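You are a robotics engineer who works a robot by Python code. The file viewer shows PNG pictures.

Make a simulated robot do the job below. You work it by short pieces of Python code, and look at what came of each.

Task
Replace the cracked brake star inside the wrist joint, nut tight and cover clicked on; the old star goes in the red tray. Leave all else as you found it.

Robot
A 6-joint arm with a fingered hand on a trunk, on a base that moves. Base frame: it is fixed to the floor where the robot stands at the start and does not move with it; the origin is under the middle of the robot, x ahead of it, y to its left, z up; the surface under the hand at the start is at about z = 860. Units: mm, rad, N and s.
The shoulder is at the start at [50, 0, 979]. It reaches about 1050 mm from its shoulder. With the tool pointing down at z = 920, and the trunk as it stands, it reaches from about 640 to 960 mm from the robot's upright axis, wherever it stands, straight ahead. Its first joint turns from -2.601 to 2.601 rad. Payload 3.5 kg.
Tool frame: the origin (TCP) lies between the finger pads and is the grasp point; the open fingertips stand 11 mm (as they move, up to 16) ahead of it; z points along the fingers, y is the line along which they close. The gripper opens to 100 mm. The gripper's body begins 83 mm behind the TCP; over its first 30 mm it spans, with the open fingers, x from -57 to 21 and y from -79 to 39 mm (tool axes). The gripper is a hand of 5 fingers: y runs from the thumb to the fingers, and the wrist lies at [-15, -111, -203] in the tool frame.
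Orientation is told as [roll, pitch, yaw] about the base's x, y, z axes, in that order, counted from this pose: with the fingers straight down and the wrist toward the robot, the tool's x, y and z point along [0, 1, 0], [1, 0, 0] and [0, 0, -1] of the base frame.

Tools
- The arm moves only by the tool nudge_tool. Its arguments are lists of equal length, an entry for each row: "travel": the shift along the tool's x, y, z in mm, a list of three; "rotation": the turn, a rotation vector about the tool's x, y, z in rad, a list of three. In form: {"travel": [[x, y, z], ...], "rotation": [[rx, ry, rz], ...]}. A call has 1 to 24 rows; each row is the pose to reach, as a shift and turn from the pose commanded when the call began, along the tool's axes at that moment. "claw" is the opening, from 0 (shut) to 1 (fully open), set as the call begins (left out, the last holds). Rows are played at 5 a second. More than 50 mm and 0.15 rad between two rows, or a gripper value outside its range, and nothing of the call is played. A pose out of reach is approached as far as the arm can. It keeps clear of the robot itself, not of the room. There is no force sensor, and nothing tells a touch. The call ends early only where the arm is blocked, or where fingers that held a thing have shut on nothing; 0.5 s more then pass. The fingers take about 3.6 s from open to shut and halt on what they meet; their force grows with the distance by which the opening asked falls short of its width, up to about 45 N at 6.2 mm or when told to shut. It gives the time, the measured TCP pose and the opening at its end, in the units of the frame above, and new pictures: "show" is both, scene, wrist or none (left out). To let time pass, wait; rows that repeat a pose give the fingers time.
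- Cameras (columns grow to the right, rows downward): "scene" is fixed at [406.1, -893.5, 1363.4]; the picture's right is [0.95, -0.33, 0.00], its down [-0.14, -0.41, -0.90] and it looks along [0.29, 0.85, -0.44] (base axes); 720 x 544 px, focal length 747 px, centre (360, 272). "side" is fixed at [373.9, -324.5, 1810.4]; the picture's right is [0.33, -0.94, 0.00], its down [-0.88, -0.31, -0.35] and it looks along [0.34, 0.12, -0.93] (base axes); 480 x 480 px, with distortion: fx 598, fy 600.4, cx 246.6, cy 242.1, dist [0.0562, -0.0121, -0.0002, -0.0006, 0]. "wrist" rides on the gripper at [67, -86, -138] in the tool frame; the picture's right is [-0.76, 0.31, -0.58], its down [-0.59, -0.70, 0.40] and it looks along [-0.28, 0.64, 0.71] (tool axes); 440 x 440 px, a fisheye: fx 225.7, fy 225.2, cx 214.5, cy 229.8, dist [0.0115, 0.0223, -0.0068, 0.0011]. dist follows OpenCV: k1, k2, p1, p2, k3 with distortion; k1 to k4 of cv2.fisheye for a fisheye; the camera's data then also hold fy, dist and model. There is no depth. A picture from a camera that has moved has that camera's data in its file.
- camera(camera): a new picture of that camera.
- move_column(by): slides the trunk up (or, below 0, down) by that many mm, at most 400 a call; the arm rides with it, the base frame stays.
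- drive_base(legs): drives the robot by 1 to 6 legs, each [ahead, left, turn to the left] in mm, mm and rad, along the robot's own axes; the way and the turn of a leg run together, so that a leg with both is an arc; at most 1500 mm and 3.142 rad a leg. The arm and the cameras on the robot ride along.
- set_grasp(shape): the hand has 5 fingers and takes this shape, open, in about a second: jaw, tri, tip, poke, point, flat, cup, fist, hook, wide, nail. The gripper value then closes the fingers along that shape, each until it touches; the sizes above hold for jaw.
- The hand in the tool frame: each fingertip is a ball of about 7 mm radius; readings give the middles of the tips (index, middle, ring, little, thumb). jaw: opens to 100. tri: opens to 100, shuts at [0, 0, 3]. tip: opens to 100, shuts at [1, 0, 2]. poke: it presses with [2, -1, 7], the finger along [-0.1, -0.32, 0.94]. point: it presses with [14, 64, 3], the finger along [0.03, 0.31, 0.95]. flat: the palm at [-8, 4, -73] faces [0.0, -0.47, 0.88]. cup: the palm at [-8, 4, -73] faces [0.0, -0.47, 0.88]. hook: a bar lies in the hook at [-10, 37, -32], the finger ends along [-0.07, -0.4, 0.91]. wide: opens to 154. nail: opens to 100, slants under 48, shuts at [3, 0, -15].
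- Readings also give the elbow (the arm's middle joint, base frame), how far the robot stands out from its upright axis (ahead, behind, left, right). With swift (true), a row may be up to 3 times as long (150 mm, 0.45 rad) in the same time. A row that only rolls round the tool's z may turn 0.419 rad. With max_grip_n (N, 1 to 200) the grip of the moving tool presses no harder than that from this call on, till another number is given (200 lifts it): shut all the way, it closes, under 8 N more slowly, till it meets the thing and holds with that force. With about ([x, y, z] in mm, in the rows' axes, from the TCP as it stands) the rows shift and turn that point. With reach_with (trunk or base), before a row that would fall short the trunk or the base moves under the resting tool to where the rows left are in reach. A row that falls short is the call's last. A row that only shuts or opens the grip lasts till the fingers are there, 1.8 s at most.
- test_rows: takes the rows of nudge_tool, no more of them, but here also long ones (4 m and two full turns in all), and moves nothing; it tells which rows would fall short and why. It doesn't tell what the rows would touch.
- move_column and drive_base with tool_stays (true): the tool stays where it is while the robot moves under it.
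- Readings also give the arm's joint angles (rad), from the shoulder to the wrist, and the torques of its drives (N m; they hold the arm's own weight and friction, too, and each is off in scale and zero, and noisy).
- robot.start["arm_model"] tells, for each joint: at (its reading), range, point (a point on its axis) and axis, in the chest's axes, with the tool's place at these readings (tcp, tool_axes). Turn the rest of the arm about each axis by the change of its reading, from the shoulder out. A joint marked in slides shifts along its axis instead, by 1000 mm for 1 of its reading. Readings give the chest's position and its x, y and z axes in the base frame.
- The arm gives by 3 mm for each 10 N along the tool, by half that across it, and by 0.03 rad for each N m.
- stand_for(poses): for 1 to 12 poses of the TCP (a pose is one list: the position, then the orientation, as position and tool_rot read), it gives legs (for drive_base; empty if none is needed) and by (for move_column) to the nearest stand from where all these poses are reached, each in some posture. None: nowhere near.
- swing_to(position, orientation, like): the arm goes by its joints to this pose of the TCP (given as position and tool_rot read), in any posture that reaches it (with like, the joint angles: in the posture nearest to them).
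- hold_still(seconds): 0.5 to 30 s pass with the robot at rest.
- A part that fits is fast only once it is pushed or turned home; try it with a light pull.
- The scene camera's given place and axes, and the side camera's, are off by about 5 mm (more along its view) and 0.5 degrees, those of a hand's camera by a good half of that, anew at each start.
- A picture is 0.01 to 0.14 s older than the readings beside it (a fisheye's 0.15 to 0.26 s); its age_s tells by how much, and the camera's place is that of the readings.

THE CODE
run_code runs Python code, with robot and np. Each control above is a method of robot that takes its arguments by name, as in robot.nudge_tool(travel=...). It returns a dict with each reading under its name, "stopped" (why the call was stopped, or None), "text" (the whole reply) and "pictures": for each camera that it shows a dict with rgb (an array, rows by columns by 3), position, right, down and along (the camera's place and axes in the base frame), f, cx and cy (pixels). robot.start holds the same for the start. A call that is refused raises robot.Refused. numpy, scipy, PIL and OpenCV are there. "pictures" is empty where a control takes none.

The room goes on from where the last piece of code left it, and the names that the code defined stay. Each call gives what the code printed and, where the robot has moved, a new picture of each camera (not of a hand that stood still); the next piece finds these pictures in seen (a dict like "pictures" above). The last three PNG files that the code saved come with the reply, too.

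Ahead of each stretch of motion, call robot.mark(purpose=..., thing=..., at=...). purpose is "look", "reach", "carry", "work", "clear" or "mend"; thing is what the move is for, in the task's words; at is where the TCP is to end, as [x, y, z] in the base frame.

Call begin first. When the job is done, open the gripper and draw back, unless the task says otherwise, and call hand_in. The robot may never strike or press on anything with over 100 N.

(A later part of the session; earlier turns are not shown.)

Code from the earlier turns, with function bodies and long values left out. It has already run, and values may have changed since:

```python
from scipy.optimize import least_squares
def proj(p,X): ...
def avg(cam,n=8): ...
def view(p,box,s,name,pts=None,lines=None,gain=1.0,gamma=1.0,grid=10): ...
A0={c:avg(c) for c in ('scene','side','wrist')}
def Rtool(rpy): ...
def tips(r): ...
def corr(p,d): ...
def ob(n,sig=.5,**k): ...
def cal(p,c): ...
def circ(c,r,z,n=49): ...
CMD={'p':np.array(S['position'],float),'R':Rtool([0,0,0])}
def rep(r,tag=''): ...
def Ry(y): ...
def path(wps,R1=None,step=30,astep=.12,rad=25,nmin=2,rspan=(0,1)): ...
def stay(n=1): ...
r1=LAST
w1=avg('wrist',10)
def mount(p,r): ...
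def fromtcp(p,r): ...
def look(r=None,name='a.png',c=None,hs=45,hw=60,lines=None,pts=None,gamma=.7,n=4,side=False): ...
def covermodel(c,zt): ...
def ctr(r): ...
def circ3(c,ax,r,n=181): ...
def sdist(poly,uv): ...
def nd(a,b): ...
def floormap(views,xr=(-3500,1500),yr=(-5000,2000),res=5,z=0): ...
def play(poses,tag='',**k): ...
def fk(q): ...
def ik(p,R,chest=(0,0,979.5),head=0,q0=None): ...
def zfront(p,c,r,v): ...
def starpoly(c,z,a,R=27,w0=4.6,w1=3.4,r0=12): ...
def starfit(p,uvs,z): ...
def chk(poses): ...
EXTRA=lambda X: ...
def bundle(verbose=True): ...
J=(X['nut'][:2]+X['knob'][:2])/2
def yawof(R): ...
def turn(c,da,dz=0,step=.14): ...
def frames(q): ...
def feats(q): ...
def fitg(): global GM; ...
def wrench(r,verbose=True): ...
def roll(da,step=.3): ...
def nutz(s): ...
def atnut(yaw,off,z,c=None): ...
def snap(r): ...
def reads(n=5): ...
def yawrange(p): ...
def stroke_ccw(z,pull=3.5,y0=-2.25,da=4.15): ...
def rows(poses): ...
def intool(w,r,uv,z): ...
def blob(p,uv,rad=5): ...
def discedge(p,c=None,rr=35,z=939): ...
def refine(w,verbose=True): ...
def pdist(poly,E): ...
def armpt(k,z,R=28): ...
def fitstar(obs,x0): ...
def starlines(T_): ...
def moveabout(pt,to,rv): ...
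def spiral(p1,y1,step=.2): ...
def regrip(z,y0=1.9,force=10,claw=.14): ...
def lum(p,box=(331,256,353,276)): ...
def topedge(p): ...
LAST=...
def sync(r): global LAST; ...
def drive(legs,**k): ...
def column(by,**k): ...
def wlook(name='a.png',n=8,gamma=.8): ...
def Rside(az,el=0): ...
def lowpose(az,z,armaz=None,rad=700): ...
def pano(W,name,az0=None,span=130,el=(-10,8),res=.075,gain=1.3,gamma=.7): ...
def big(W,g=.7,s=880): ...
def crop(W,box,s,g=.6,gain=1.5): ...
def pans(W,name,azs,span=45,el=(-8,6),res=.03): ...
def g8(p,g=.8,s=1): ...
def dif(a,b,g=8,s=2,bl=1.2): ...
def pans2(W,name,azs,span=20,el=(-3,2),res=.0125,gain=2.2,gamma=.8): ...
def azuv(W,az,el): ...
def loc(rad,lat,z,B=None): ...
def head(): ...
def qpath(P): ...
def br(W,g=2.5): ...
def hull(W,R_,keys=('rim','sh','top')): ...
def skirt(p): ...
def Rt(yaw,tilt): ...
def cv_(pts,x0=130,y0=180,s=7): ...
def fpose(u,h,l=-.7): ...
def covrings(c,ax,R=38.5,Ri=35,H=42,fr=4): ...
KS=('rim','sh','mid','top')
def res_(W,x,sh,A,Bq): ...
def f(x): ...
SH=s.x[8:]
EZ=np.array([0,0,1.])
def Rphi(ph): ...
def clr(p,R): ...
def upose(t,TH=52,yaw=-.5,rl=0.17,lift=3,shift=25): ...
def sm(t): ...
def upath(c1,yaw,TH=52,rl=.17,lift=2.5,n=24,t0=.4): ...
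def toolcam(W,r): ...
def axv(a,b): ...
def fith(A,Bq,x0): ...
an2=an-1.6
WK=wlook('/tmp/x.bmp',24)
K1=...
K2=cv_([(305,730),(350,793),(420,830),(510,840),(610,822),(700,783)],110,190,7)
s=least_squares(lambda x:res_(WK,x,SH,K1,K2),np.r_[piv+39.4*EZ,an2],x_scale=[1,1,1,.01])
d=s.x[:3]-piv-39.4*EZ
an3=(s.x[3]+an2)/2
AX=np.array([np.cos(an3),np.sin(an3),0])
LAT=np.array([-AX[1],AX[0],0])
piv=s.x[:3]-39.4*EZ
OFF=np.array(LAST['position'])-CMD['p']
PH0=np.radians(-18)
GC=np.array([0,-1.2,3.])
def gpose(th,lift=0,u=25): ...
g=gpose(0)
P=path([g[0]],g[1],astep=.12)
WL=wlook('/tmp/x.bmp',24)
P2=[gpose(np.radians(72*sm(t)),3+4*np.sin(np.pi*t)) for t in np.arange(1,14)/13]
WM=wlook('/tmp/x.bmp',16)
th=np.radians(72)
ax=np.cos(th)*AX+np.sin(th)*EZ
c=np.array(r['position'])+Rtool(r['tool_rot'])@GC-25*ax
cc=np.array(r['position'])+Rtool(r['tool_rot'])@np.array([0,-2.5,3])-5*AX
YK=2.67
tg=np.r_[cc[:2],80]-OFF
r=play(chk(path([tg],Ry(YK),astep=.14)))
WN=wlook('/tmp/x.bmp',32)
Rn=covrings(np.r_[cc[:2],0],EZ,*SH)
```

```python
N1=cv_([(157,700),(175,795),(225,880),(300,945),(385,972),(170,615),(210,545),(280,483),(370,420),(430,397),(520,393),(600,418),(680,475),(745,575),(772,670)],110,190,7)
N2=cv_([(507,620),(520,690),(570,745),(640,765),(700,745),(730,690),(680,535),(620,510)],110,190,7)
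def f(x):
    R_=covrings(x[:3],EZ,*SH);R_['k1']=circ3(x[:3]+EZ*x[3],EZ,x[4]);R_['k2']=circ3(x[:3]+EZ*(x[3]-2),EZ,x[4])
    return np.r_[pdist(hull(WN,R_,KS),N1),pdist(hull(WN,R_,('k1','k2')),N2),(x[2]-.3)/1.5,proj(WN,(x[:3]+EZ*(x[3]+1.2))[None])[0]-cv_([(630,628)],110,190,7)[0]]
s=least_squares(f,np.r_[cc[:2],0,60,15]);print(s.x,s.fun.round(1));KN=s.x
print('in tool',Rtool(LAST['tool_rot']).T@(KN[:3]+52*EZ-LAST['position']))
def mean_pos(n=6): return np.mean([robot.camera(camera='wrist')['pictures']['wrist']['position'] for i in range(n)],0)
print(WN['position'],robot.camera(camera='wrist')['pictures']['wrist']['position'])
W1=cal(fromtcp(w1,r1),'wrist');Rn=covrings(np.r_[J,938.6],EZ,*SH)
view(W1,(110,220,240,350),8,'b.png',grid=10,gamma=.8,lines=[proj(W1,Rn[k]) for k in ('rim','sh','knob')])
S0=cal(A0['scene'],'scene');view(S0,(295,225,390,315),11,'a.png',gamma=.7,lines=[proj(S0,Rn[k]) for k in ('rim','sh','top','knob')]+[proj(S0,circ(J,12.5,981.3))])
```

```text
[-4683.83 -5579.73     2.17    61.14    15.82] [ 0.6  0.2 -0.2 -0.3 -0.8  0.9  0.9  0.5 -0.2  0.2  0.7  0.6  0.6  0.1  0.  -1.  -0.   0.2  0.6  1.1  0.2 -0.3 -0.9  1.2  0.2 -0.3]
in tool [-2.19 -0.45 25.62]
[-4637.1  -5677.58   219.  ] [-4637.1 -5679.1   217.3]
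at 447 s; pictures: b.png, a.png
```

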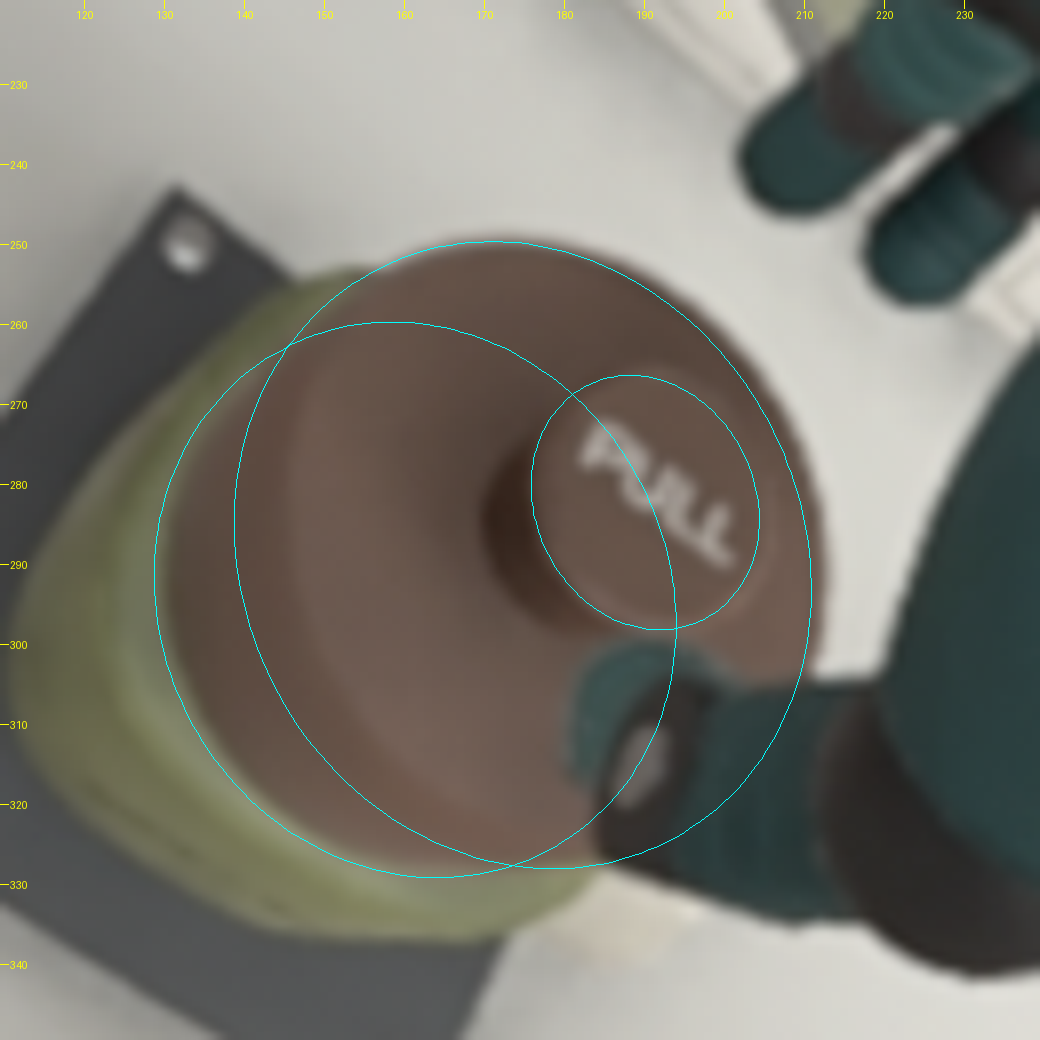

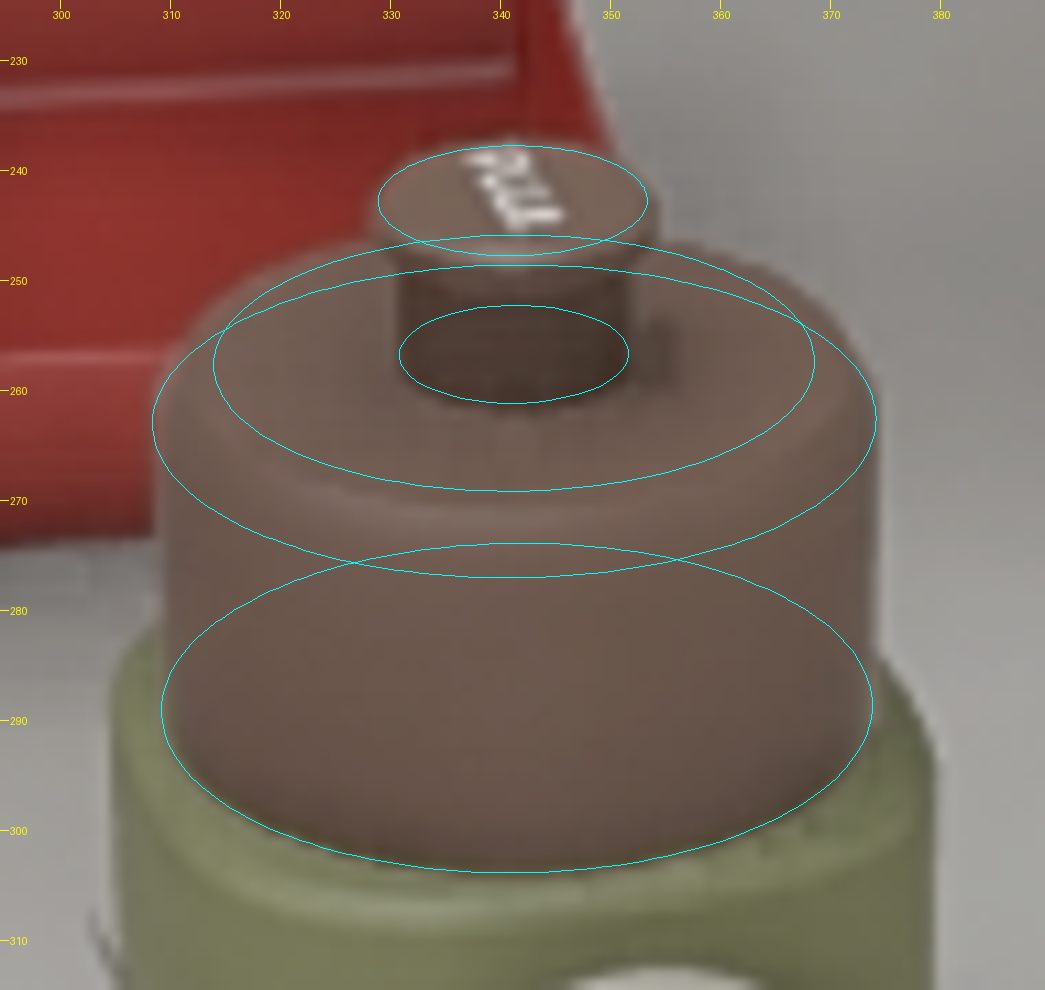

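```python
Rm=CMD['R'];tg=CMD['p']+Rm@np.array([-3.2,.6,0]);tg[2]=54.8
robot.mark(purpose='mend',thing='cover',at=tg.round().tolist())
P=path([tg+[0,0,8],tg],step=5,rad=6)
r=play(chk(P+[P[-1]]*3),claw=.32);wrench(r)
WO=wlook('/tmp/x.bmp',32)
c=np.array(r['position'])+Rtool(r['tool_rot'])@np.array([.5,-.5,54]);Rn=covrings(c,EZ,39.3,35.3,42.3,5);Rn['neck']=circ3(c+42.5*EZ,EZ,12.5);Rn['knob']=circ3(c+60.3*EZ,EZ,15.3)
view(br(WO),(130,210,250,330),10,'b.png',grid=10,gamma=.8,lines=[proj(WO,Rn[k]) for k in ('rim','sh','knob','neck')],pts=proj(WO,tips(r)))
```

```text
t 449.1 stop None pos [-4682.5, -5578.6, 53.6] err [ 0.1 -2.  -1.2] rot [0.005, -0.003, 2.669] w 33.0
   tips [[9.3, 23.0, 4.2], [-9.3, 23.4, 3.6], [-25.0, -17.3, -39.3], [-34.4, -16.3, -47.4], [0.9, -23.6, 2.7]]
   q [0.173, 1.087, 0.0, 0.11, 0.552, -0.567, -0.869] tau [0.02, 13.98, -0.44, -11.97, 0.26, 0.37, -0.15] chest [-4236.7, -6075.3, 529.8]
res [ 0.55  0.46 -0.25  0.   -0.05 -0.06] ext force/torque on hand [ 0.15  0.51 -0.73 -0.09 -0.03 -0.13]
at 449 s; pictures: scene, wrist, side, b.png
```

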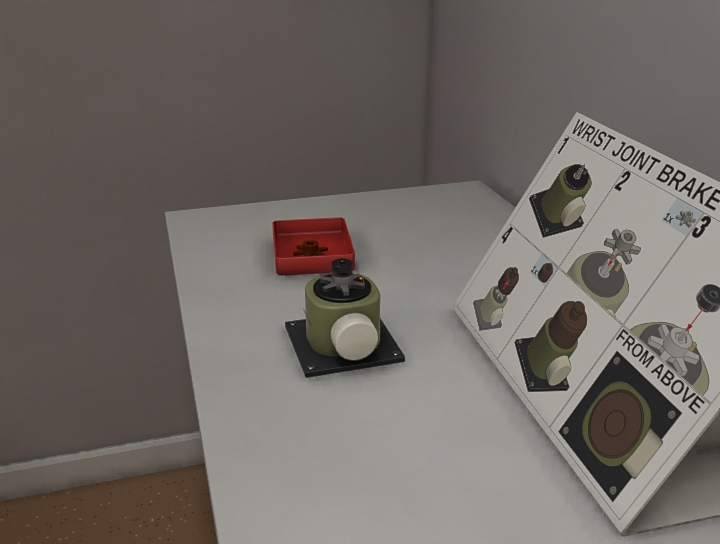

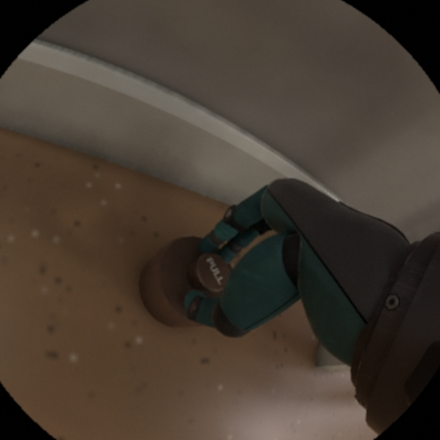

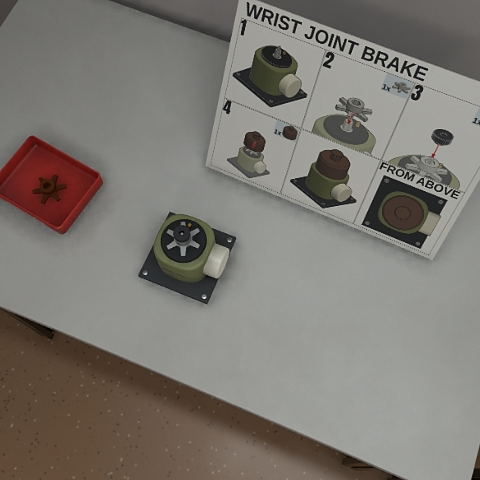

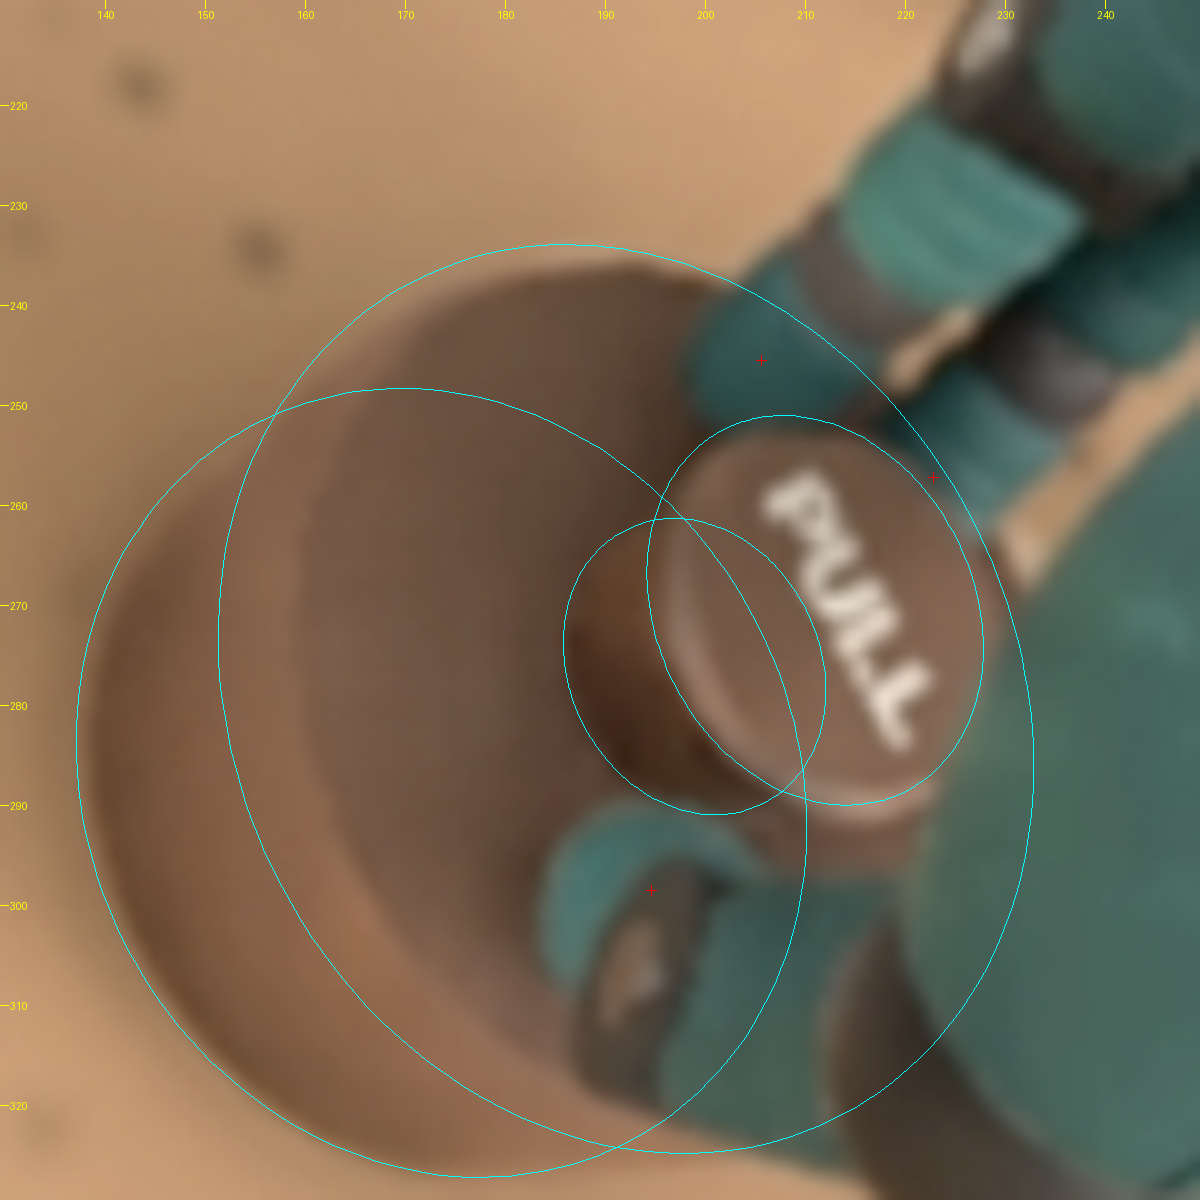

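```python
tg=CMD['p']+CMD['R']@np.array([-1.7,0,-.3])
r=play([(tg,CMD['R'])]*4,claw=.16,max_grip_n=9)
IM=[];snap(r)
def show(name='b.png',off=(.5,-.5,54),g=2.5):
    W=wlook('/tmp/x.bmp',16);Rm=Rtool(LAST['tool_rot']);c=np.array(LAST['position'])+Rm@np.array(off);a=-Rm[:,2]
    Rn=covrings(c,a,39.3,35.3,42.3,5);Rn['neck']=circ3(c+42.5*a,a,12.5);Rn['knob']=circ3(c+60.3*a,a,15.3)
    view(br(W,g),(130,210,250,340),8,name,grid=10,gamma=.8,lines=[proj(W,Rn[k]) for k in ('rim','knob')],pts=proj(W,tips(LAST)));return W
WP=show('a.png')
robot.mark(purpose='mend',thing='cover',at=(tg+[0,0,25]).round().tolist())
r=play(chk(path([tg+[0,0,25]],step=8)));snap(r)
WQ=show('b.png')
```

```text
t 450.4 stop None pos [-4682.5, -5577.0, 54.7] err [-0.7 -2.  -0.4] rot [0.005, -0.003, 2.669] w 21.7
   tips [[8.6, 16.6, 3.9], [-7.8, 15.7, 2.9], [-22.5, -17.5, -45.2], [-31.7, -16.7, -54.4], [-0.2, -18.2, 2.3]]
   q [0.176, 1.087, 0.0, 0.112, 0.553, -0.569, -0.873] tau [-0.53, 13.61, -0.19, -12.22, 0.21, 0.38, 0.0] chest [-4236.7, -6075.3, 529.7]
   centre [ 1.3 -0.1] 18.2 angles [ 66. 120. -95.] nut by pose [-7274.  -2263.7  -958.5]
   F tool [-0.4 -0.4  0.2] Tz 0.13
 t 451.7 stop None pos [-4682.9, -5577.6, 81.0] err [-1.1 -2.6  0.9] rot [0.005, -0.003, 2.669] w 20.9
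   tips [[8.3, 17.3, 3.7], [-9.0, 14.9, 2.6], [-22.9, -19.6, -54.1], [-31.9, -16.9, -62.8], [-0.2, -18.2, 2.3]]
   q [0.175, 1.127, 0.0, 0.099, 0.522, -0.602, -0.834] tau [-0.28, 14.21, 0.04, -11.42, 0.23, 0.36, -0.04] chest [-4236.7, -6075.3, 529.8]
   centre [1.9 0.1] 18.4 angles [ 70. 126. -96.] nut by pose [-7274.8 -2263.8  -932.2]
   F tool [-0.6 -0.3  0.9] Tz 0.03
at 452 s; pictures: scene, wrist, side, a.png, b.png
```

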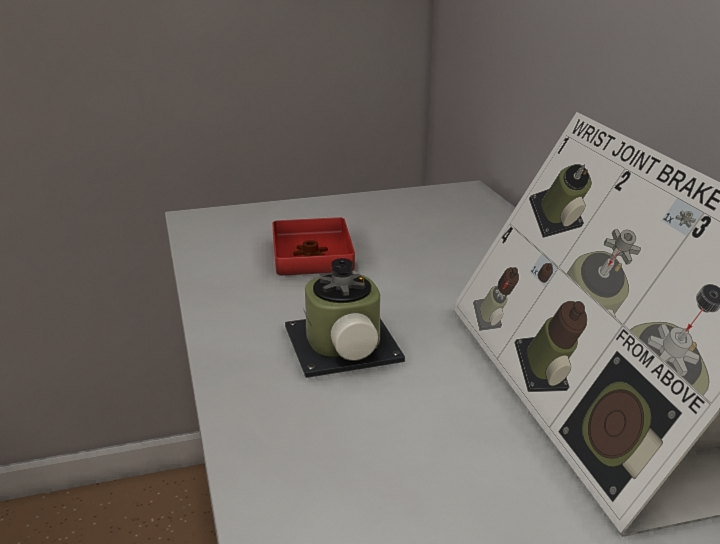

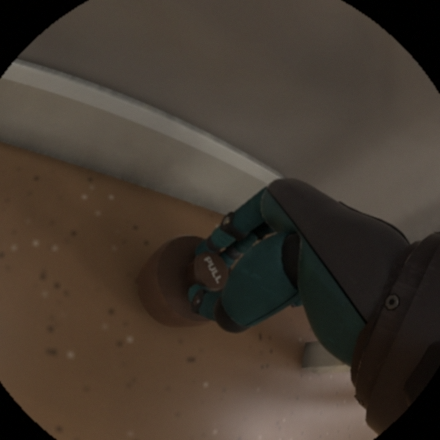

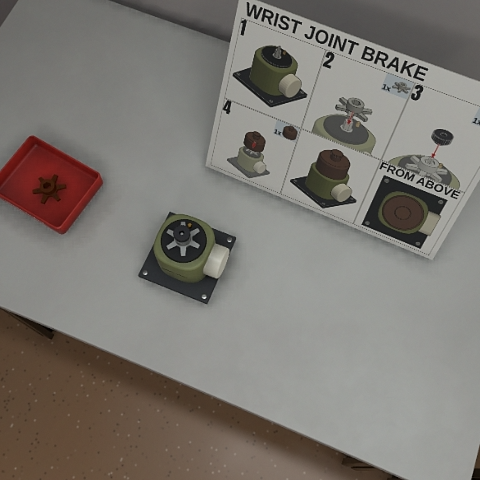

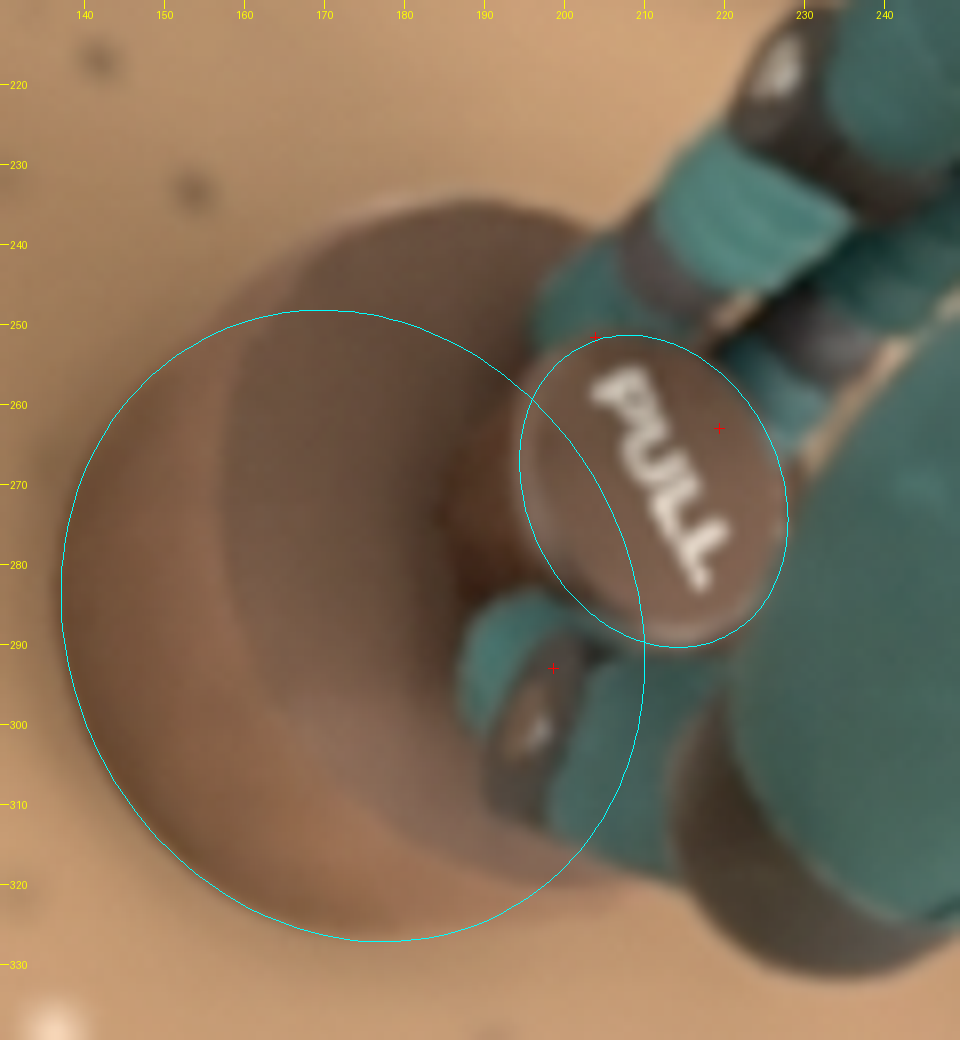

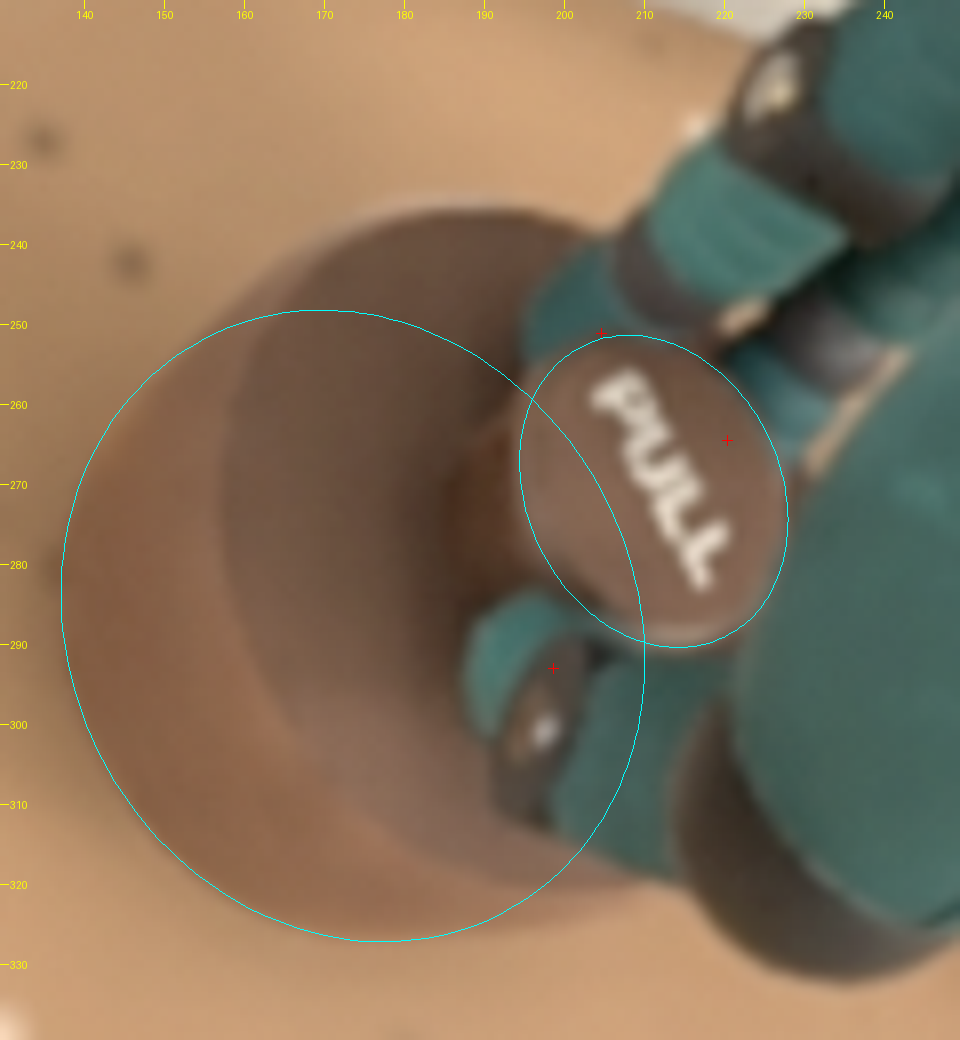

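```python
def bpose(): return np.array([*LAST['chest position'][:2],head()])
def twist(A,B):
    dth=(B[2]-A[2]+np.pi)%(2*np.pi)-np.pi;m=A[2]+dth/2;d=np.array(B[:2])-A[:2];k=1 if abs(dth)<1e-6 else (dth/2)/np.sin(dth/2)
    v=k*np.array([d[0]*np.cos(m)+d[1]*np.sin(m),-d[0]*np.sin(m)+d[1]*np.cos(m)]);n=int(np.ceil(np.linalg.norm(v)/1495+1e-9))
    return [[round(float(v[0]/n),1),round(float(v[1]/n),1),round(float(dth/n),4)]]*n
def legsto(*wps):
    A=bpose();L=[]
    for B in wps:L+=twist(A,B);A=np.array(B,float)
    print(L);return L
robot.mark(purpose='mend',thing='cover',at=[648.5,-128.4,1060])
r=drive(legsto((-3450,-6530,3.085),(-1960,-6600,3.085)));snap(r)
WQ=show('b.png',g=2)
```

```text
[[-923.3, 99.3, 0.7207], [-1491.6, -14.4, 0.0]]
 t 463.4 stop None pos [-2617.2, -6501.4, 81.1] err [0. 0. 0.] rot [0.003, -0.006, -2.864] w 20.6
   tips [[8.3, 17.3, 3.7], [-9.0, 14.9, 2.6], [-23.0, -19.1, -54.9], [-31.9, -16.9, -62.8], [-0.3, -17.0, 3.1]]
   q [0.175, 1.127, 0.0, 0.099, 0.522, -0.602, -0.836] tau [-0.77, 14.28, 0.13, -10.74, 0.33, 0.52, -0.13] chest [-1950.6, -6564.0, 531.2]
   base [-1951.3, -6564.6, 3.106] [722.0, 336.0, 310.0, 310.0]
   centre [1.8 0.7] 17.8 angles [ 69. 127. -97.] nut by pose [-5231.8 -4882.1  -933.9]
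   F tool [0.1 0.5 0.8] Tz -0.07
at 463 s; pictures: scene, wrist, side, b.png
```

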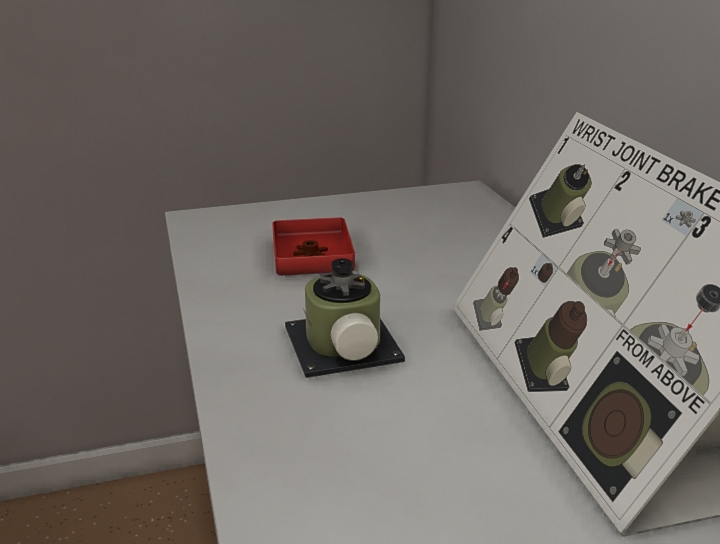

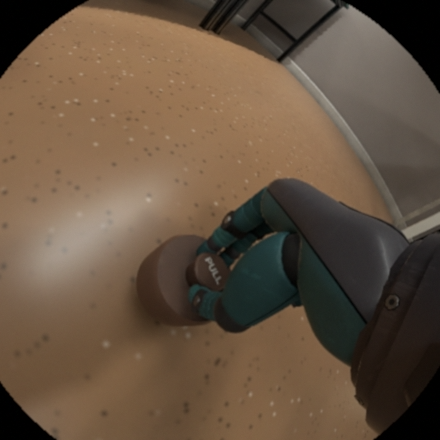

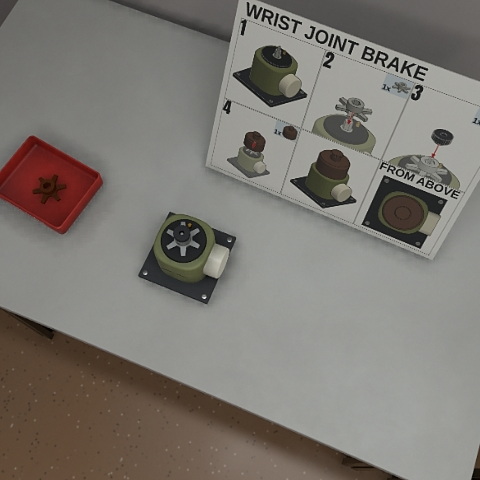

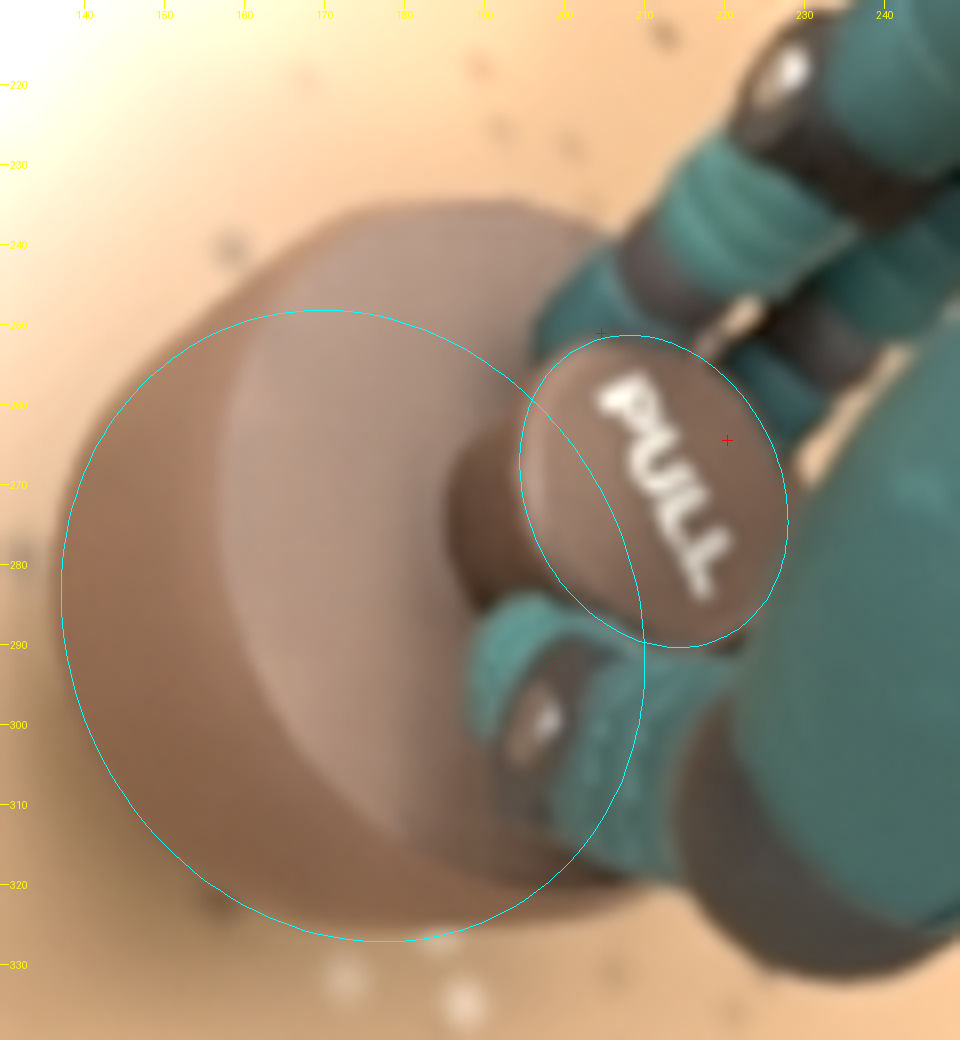

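```python
r=drive(legsto((-1250,-6580,3.11),(-370,-5750,-1.61)));snap(r)
assert r['stopped'] is None and 17<r['grip_width']<25
b=bpose();assert abs(b[0]+370)<120
r=drive(legsto((-270,-4270,-1.61),(-220,-2790,-1.61)));snap(r)
WQ=show('b.png',g=1.5)
```

```text
[[-700.8, -5.4, -0.0022], [-1342.2, -8.3, 1.5632]]
 t 473.5 stop None pos [-430.4, -6389.3, 80.5] err [0. 0. 0.] rot [0.005, -0.003, -1.277] w 19.5
   tips [[9.3, 16.1, 3.9], [-9.2, 14.9, 4.1], [-23.0, -19.1, -54.9], [-31.9, -16.9, -62.8], [-0.3, -18.9, 2.6]]
   q [0.175, 1.127, 0.0, 0.099, 0.522, -0.602, -0.834] tau [-0.29, 14.26, -0.19, -10.46, 0.35, 0.43, -0.1] chest [-381.2, -5722.9, 530.8]
   base [-380.0, -5720.3, -1.581] [722.0, 343.0, 310.0, 310.0]
   centre [ 1.1 -0.5] 18.5 angles [ 64. 124. -94.] nut by pose [ 2850.6 -5678.   -892.3]
   F tool [-0.4 -0.2  0.6] Tz -0.09
[[-1455.3, 74.3, -0.0277], [-1480.8, -8.0, 0.0]]
 t 487.5 stop None pos [-327.2, -3463.8, 80.5] err [0. 0. 0.] rot [0.003, -0.003, -1.271] w 20.5
   tips [[9.6, 16.8, 4.5], [-8.1, 14.6, 3.9], [-23.0, -19.1, -54.9], [-31.9, -16.9, -62.8], [-0.3, -18.9, 2.6]]
   q [0.175, 1.127, 0.0, 0.099, 0.522, -0.602, -0.836] tau [-0.33, 14.06, 0.23, -11.4, 0.24, 0.43, -0.09] chest [-278.7, -2795.2, 530.6]
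   base [-278.4, -2795.9, -1.581] [722.0, 335.0, 310.0, 310.0]
   centre [ 2.8 -0.5] 18.6 angles [ 68. 126. -99.] nut by pose [ 1920.3 -2896.3  -892.4]
   F tool [ 0.5 -0.2  0.9] Tz -0.01
at 488 s; pictures: scene, wrist, side, b.png
```

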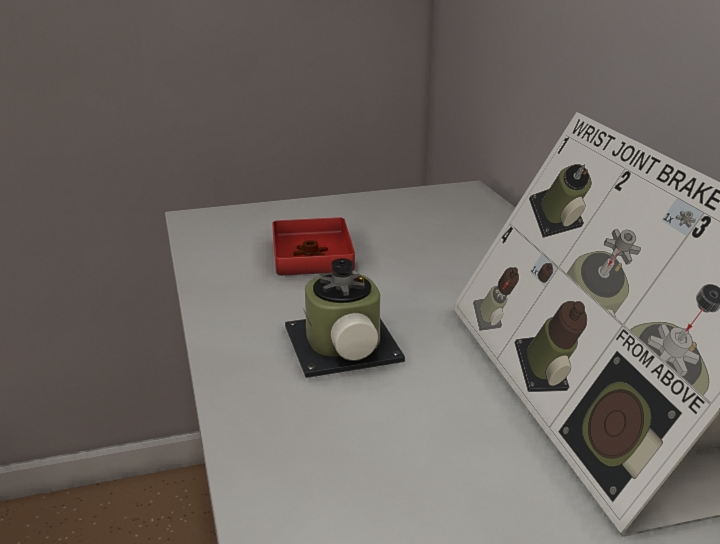

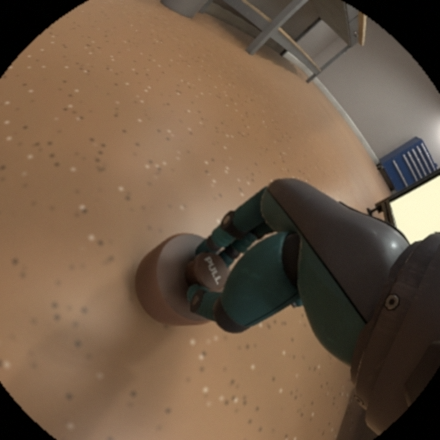

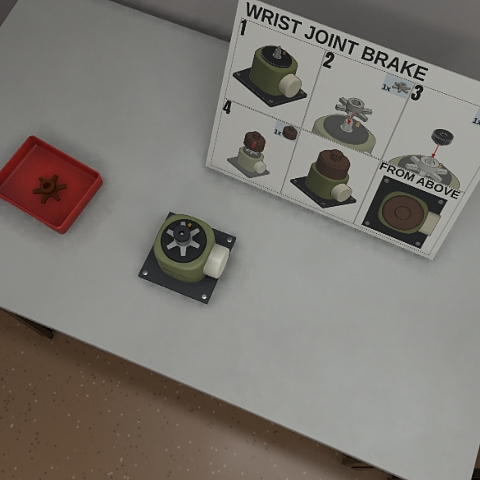

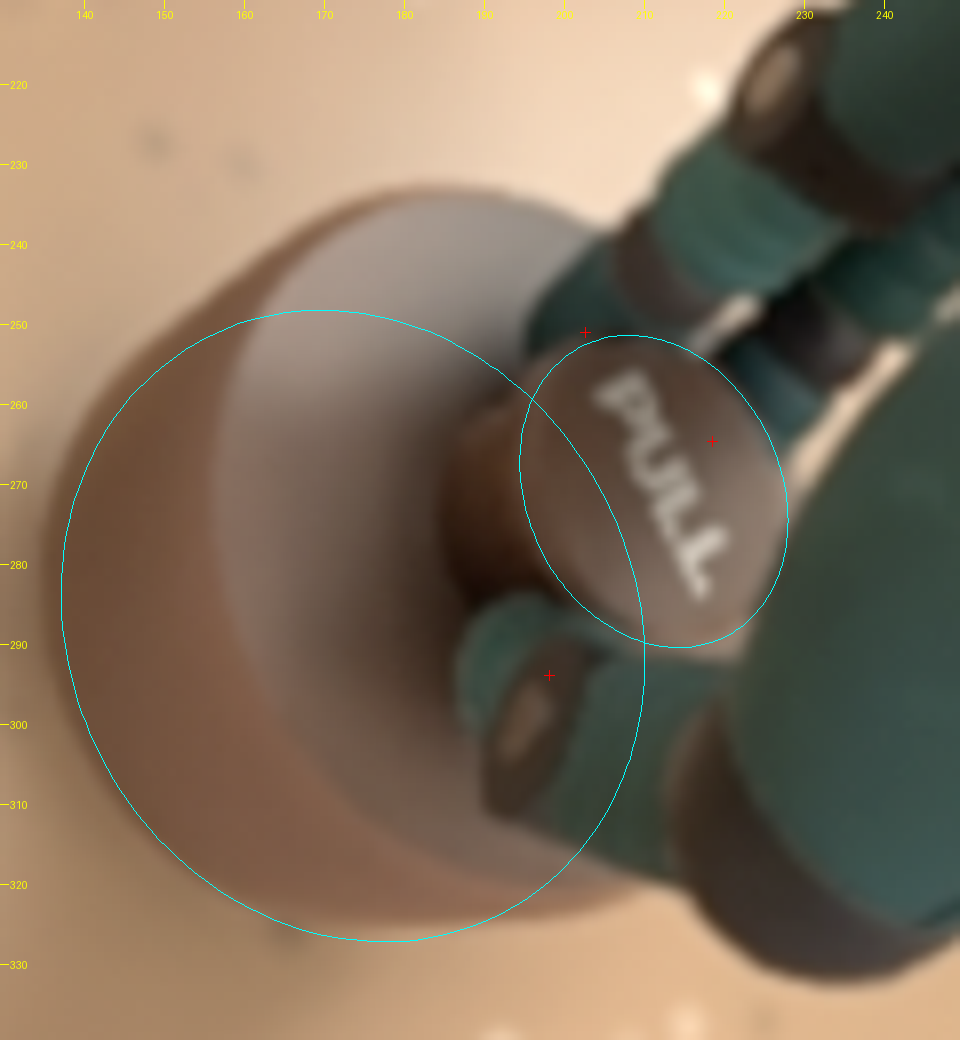

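```python
r=drive(legsto((-580,-1350,-1.58),(-440,-390,-.02)));snap(r)
assert r['stopped'] is None and 17<r['grip_width']<25 and r['position'][0]<330
r=column(330);r=column(330);snap(r)
assert 17<r['grip_width']<25
WQ=show('b.png',g=1.5)
```

```text
[[-1442.5, -314.0, -0.0008], [-655.6, 853.2, 1.56]]
 t 499.8 stop None pos [195.4, -479.0, 80.2] err [0. 0. 0.] rot [0.003, -0.003, 0.271] w 20.5
   tips [[9.3, 16.3, 3.5], [-9.2, 15.0, 4.2], [-23.0, -19.1, -54.9], [-31.9, -16.9, -62.8], [0.3, -18.1, 2.6]]
   q [0.175, 1.127, 0.0, 0.099, 0.522, -0.602, -0.834] tau [0.09, 14.04, -0.58, -11.08, 0.39, 0.41, -0.12] chest [-470.1, -414.6, 530.7]
   base [-470.7, -413.5, -0.034] [723.0, 330.0, 310.0, 310.0]
   centre [1.1 0.1] 18.2 angles [ 63. 125. -93.] nut by pose [ 219.7  533.5 -887.5]
   F tool [0.3 0.1 1. ] Tz -0.12
 t 504.5 stop None pos [196.1, -479.2, 408.7] err [0. 0. 0.] rot [0.003, -0.003, 0.271] w 18.9
   tips [[9.0, 17.0, 4.1], [-9.0, 16.2, 4.1], [-23.0, -19.1, -54.9], [-31.9, -16.9, -62.8], [-1.2, -18.0, 2.6]]
   q [0.175, 1.122, 0.0, 0.101, 0.525, -0.597, -0.84] tau [-0.51, 14.01, 0.16, -11.61, 0.24, 0.37, -0.06] chest [-471.0, -413.9, 862.1]
 t 509.0 stop None pos [195.3, -479.7, 740.0] err [0. 0. 0.] rot [0.003, -0.003, 0.271] w 18.5
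   tips [[9.0, 17.0, 4.1], [-8.4, 14.8, 4.2], [-23.0, -19.1, -54.9], [-31.9, -16.9, -62.8], [0.2, -17.8, 2.6]]
   q [0.175, 1.124, 0.0, 0.101, 0.525, -0.599, -0.838] tau [-0.25, 14.57, -0.19, -11.25, 0.28, 0.44, 0.0] chest [-470.6, -413.4, 1192.1]
   centre [2.3 0.2] 18.1 angles [ 68. 126. -97.] nut by pose [ 218.3  531.8 -227.8]
   F tool [0.3 0.3 1.1] Tz 0.07
at 509 s; pictures: scene, wrist, side, b.png
```

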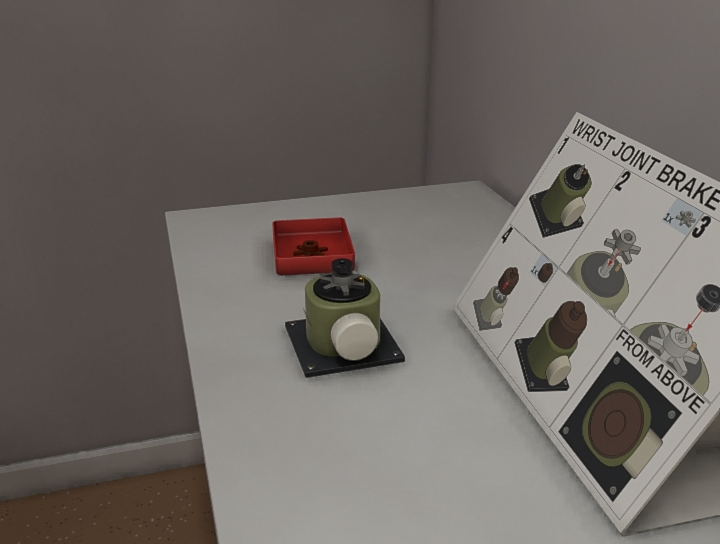

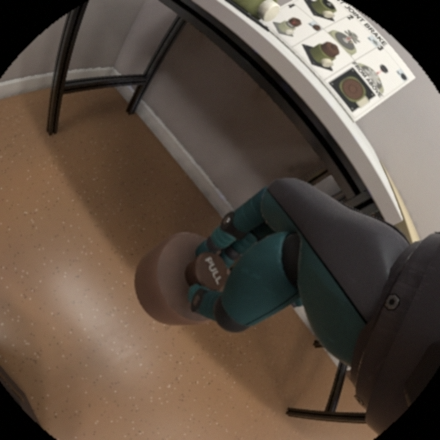

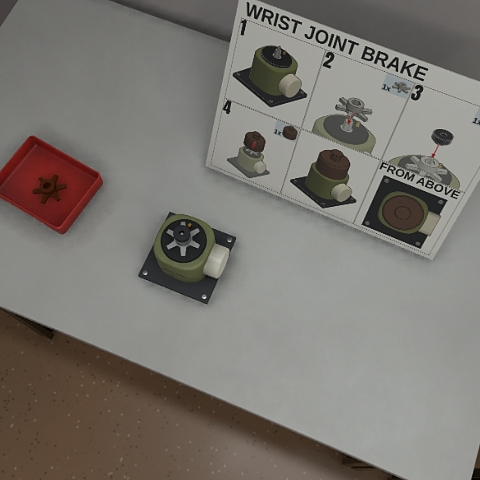

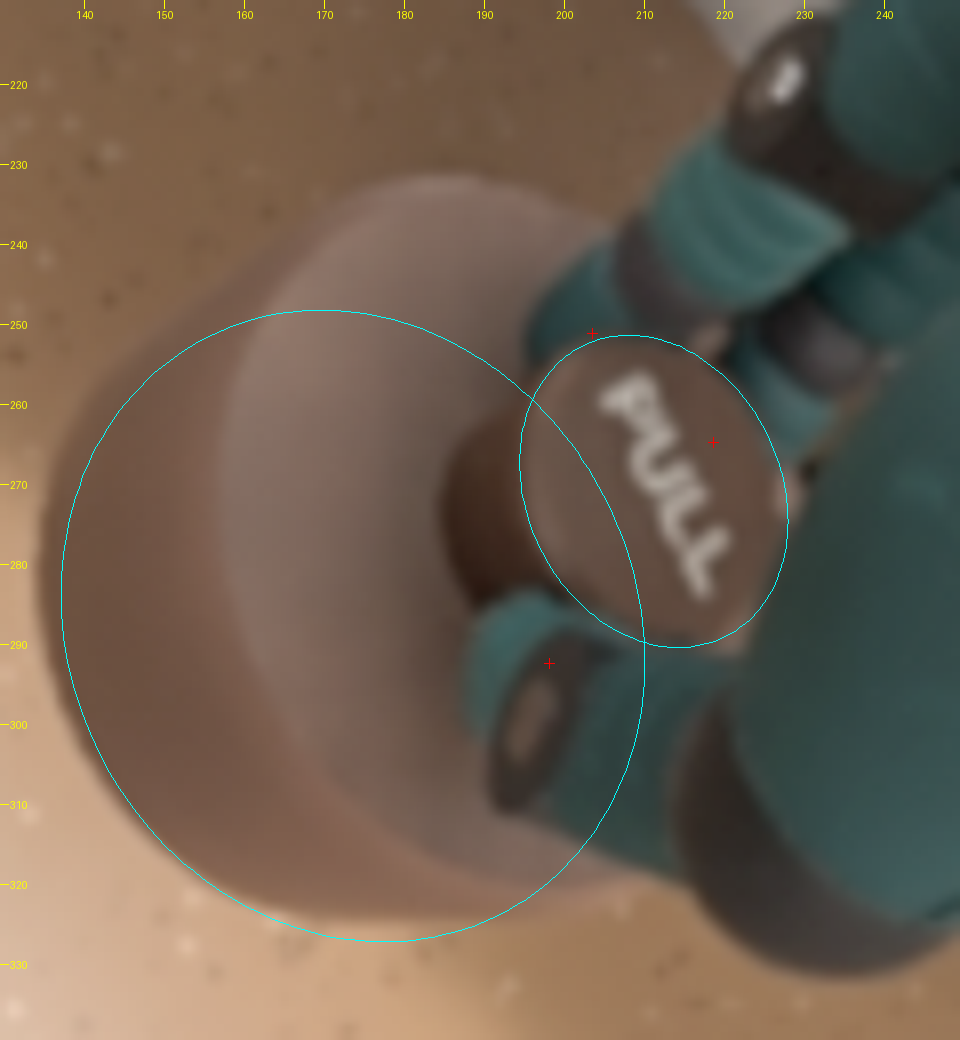

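```python
robot.mark(purpose='carry',thing='cover',at=[648.5,-128.4,1045])
r=play(chk(path([loc(700,-30,1055,bpose())],step=35)))
assert r['stopped'] is None and 17<r['grip_width']<25 and r['position'][2]>1045
r=drive(legsto((-55,-100,0)));snap(r)
def cmodel(c,a):
    a=np.array(a,float);a/=np.linalg.norm(a);Rn=covrings(c,a,39.2,35.3,42.3,5);Rn['neck']=circ3(c+42.5*a,a,12.5);Rn['knob']=circ3(c+60.3*a,a,15.3);return Rn
def three(Rn=None,n=8,ks=('rim','knob')):
    w=cal(fromtcp(avg('wrist',2*n),LAST),'wrist');s_=cal(avg('scene',n),'scene');d_=cal(avg('side',n),'side')
    L=lambda c:[] if Rn is None else [proj(c,Rn[k]) for k in ks]
    view(w,(90,205,250,365),7,'a.png',gamma=.7,lines=L(w));view(s_,(280,175,400,320),8,'b.png',gamma=.7,lines=L(s_));view(d_,(130,180,240,290),9,'c.png',gamma=.7,lines=L(d_))
    return w,s_,d_
V1=three();RV1=LAST
```

```text
t 512.0 stop None pos [228.2, -466.3, 1053.6] err [ 0.3  1.4 -1.4] rot [0.003, -0.002, 0.271] w 18.6
   tips [[8.4, 16.4, 3.7], [-8.4, 14.8, 4.2], [-23.0, -19.1, -54.9], [-31.9, -16.9, -62.8], [0.2, -17.8, 2.6]]
   q [0.14, 1.684, 0.0, 0.077, 0.298, -1.105, -0.499] tau [-0.29, 14.34, -0.47, 2.64, 0.39, 0.63, -0.17] chest [-470.6, -413.3, 1192.1]
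[[410.1, 320.5, 0.0348]]
 t 515.2 stop None pos [646.0, -133.5, 1053.4] err [0. 0. 0.] rot [0.003, -0.004, 0.296] w 18.6
   tips [[8.4, 16.4, 3.7], [-8.4, 14.8, 4.2], [-23.0, -19.1, -54.9], [-31.9, -16.9, -62.8], [0.2, -17.8, 2.6]]
   q [0.14, 1.684, 0.0, 0.077, 0.3, -1.105, -0.501] tau [-0.37, 14.39, -0.53, 3.21, 0.3, 0.78, -0.13] chest [-52.2, -98.1, 1193.5]
   base [-49.2, -100.5, -0.013] [753.0, 327.0, 310.0, 310.0]
   centre [ 1.5 -0. ] 17.8 angles [ 67. 124. -94.] nut by pose [ 4.4  3.9 83.4]
   F tool [ 0.3 -0.4 -0.1] Tz -0.04
at 515 s; pictures: scene, wrist, side, a.png, b.png, c.png
```

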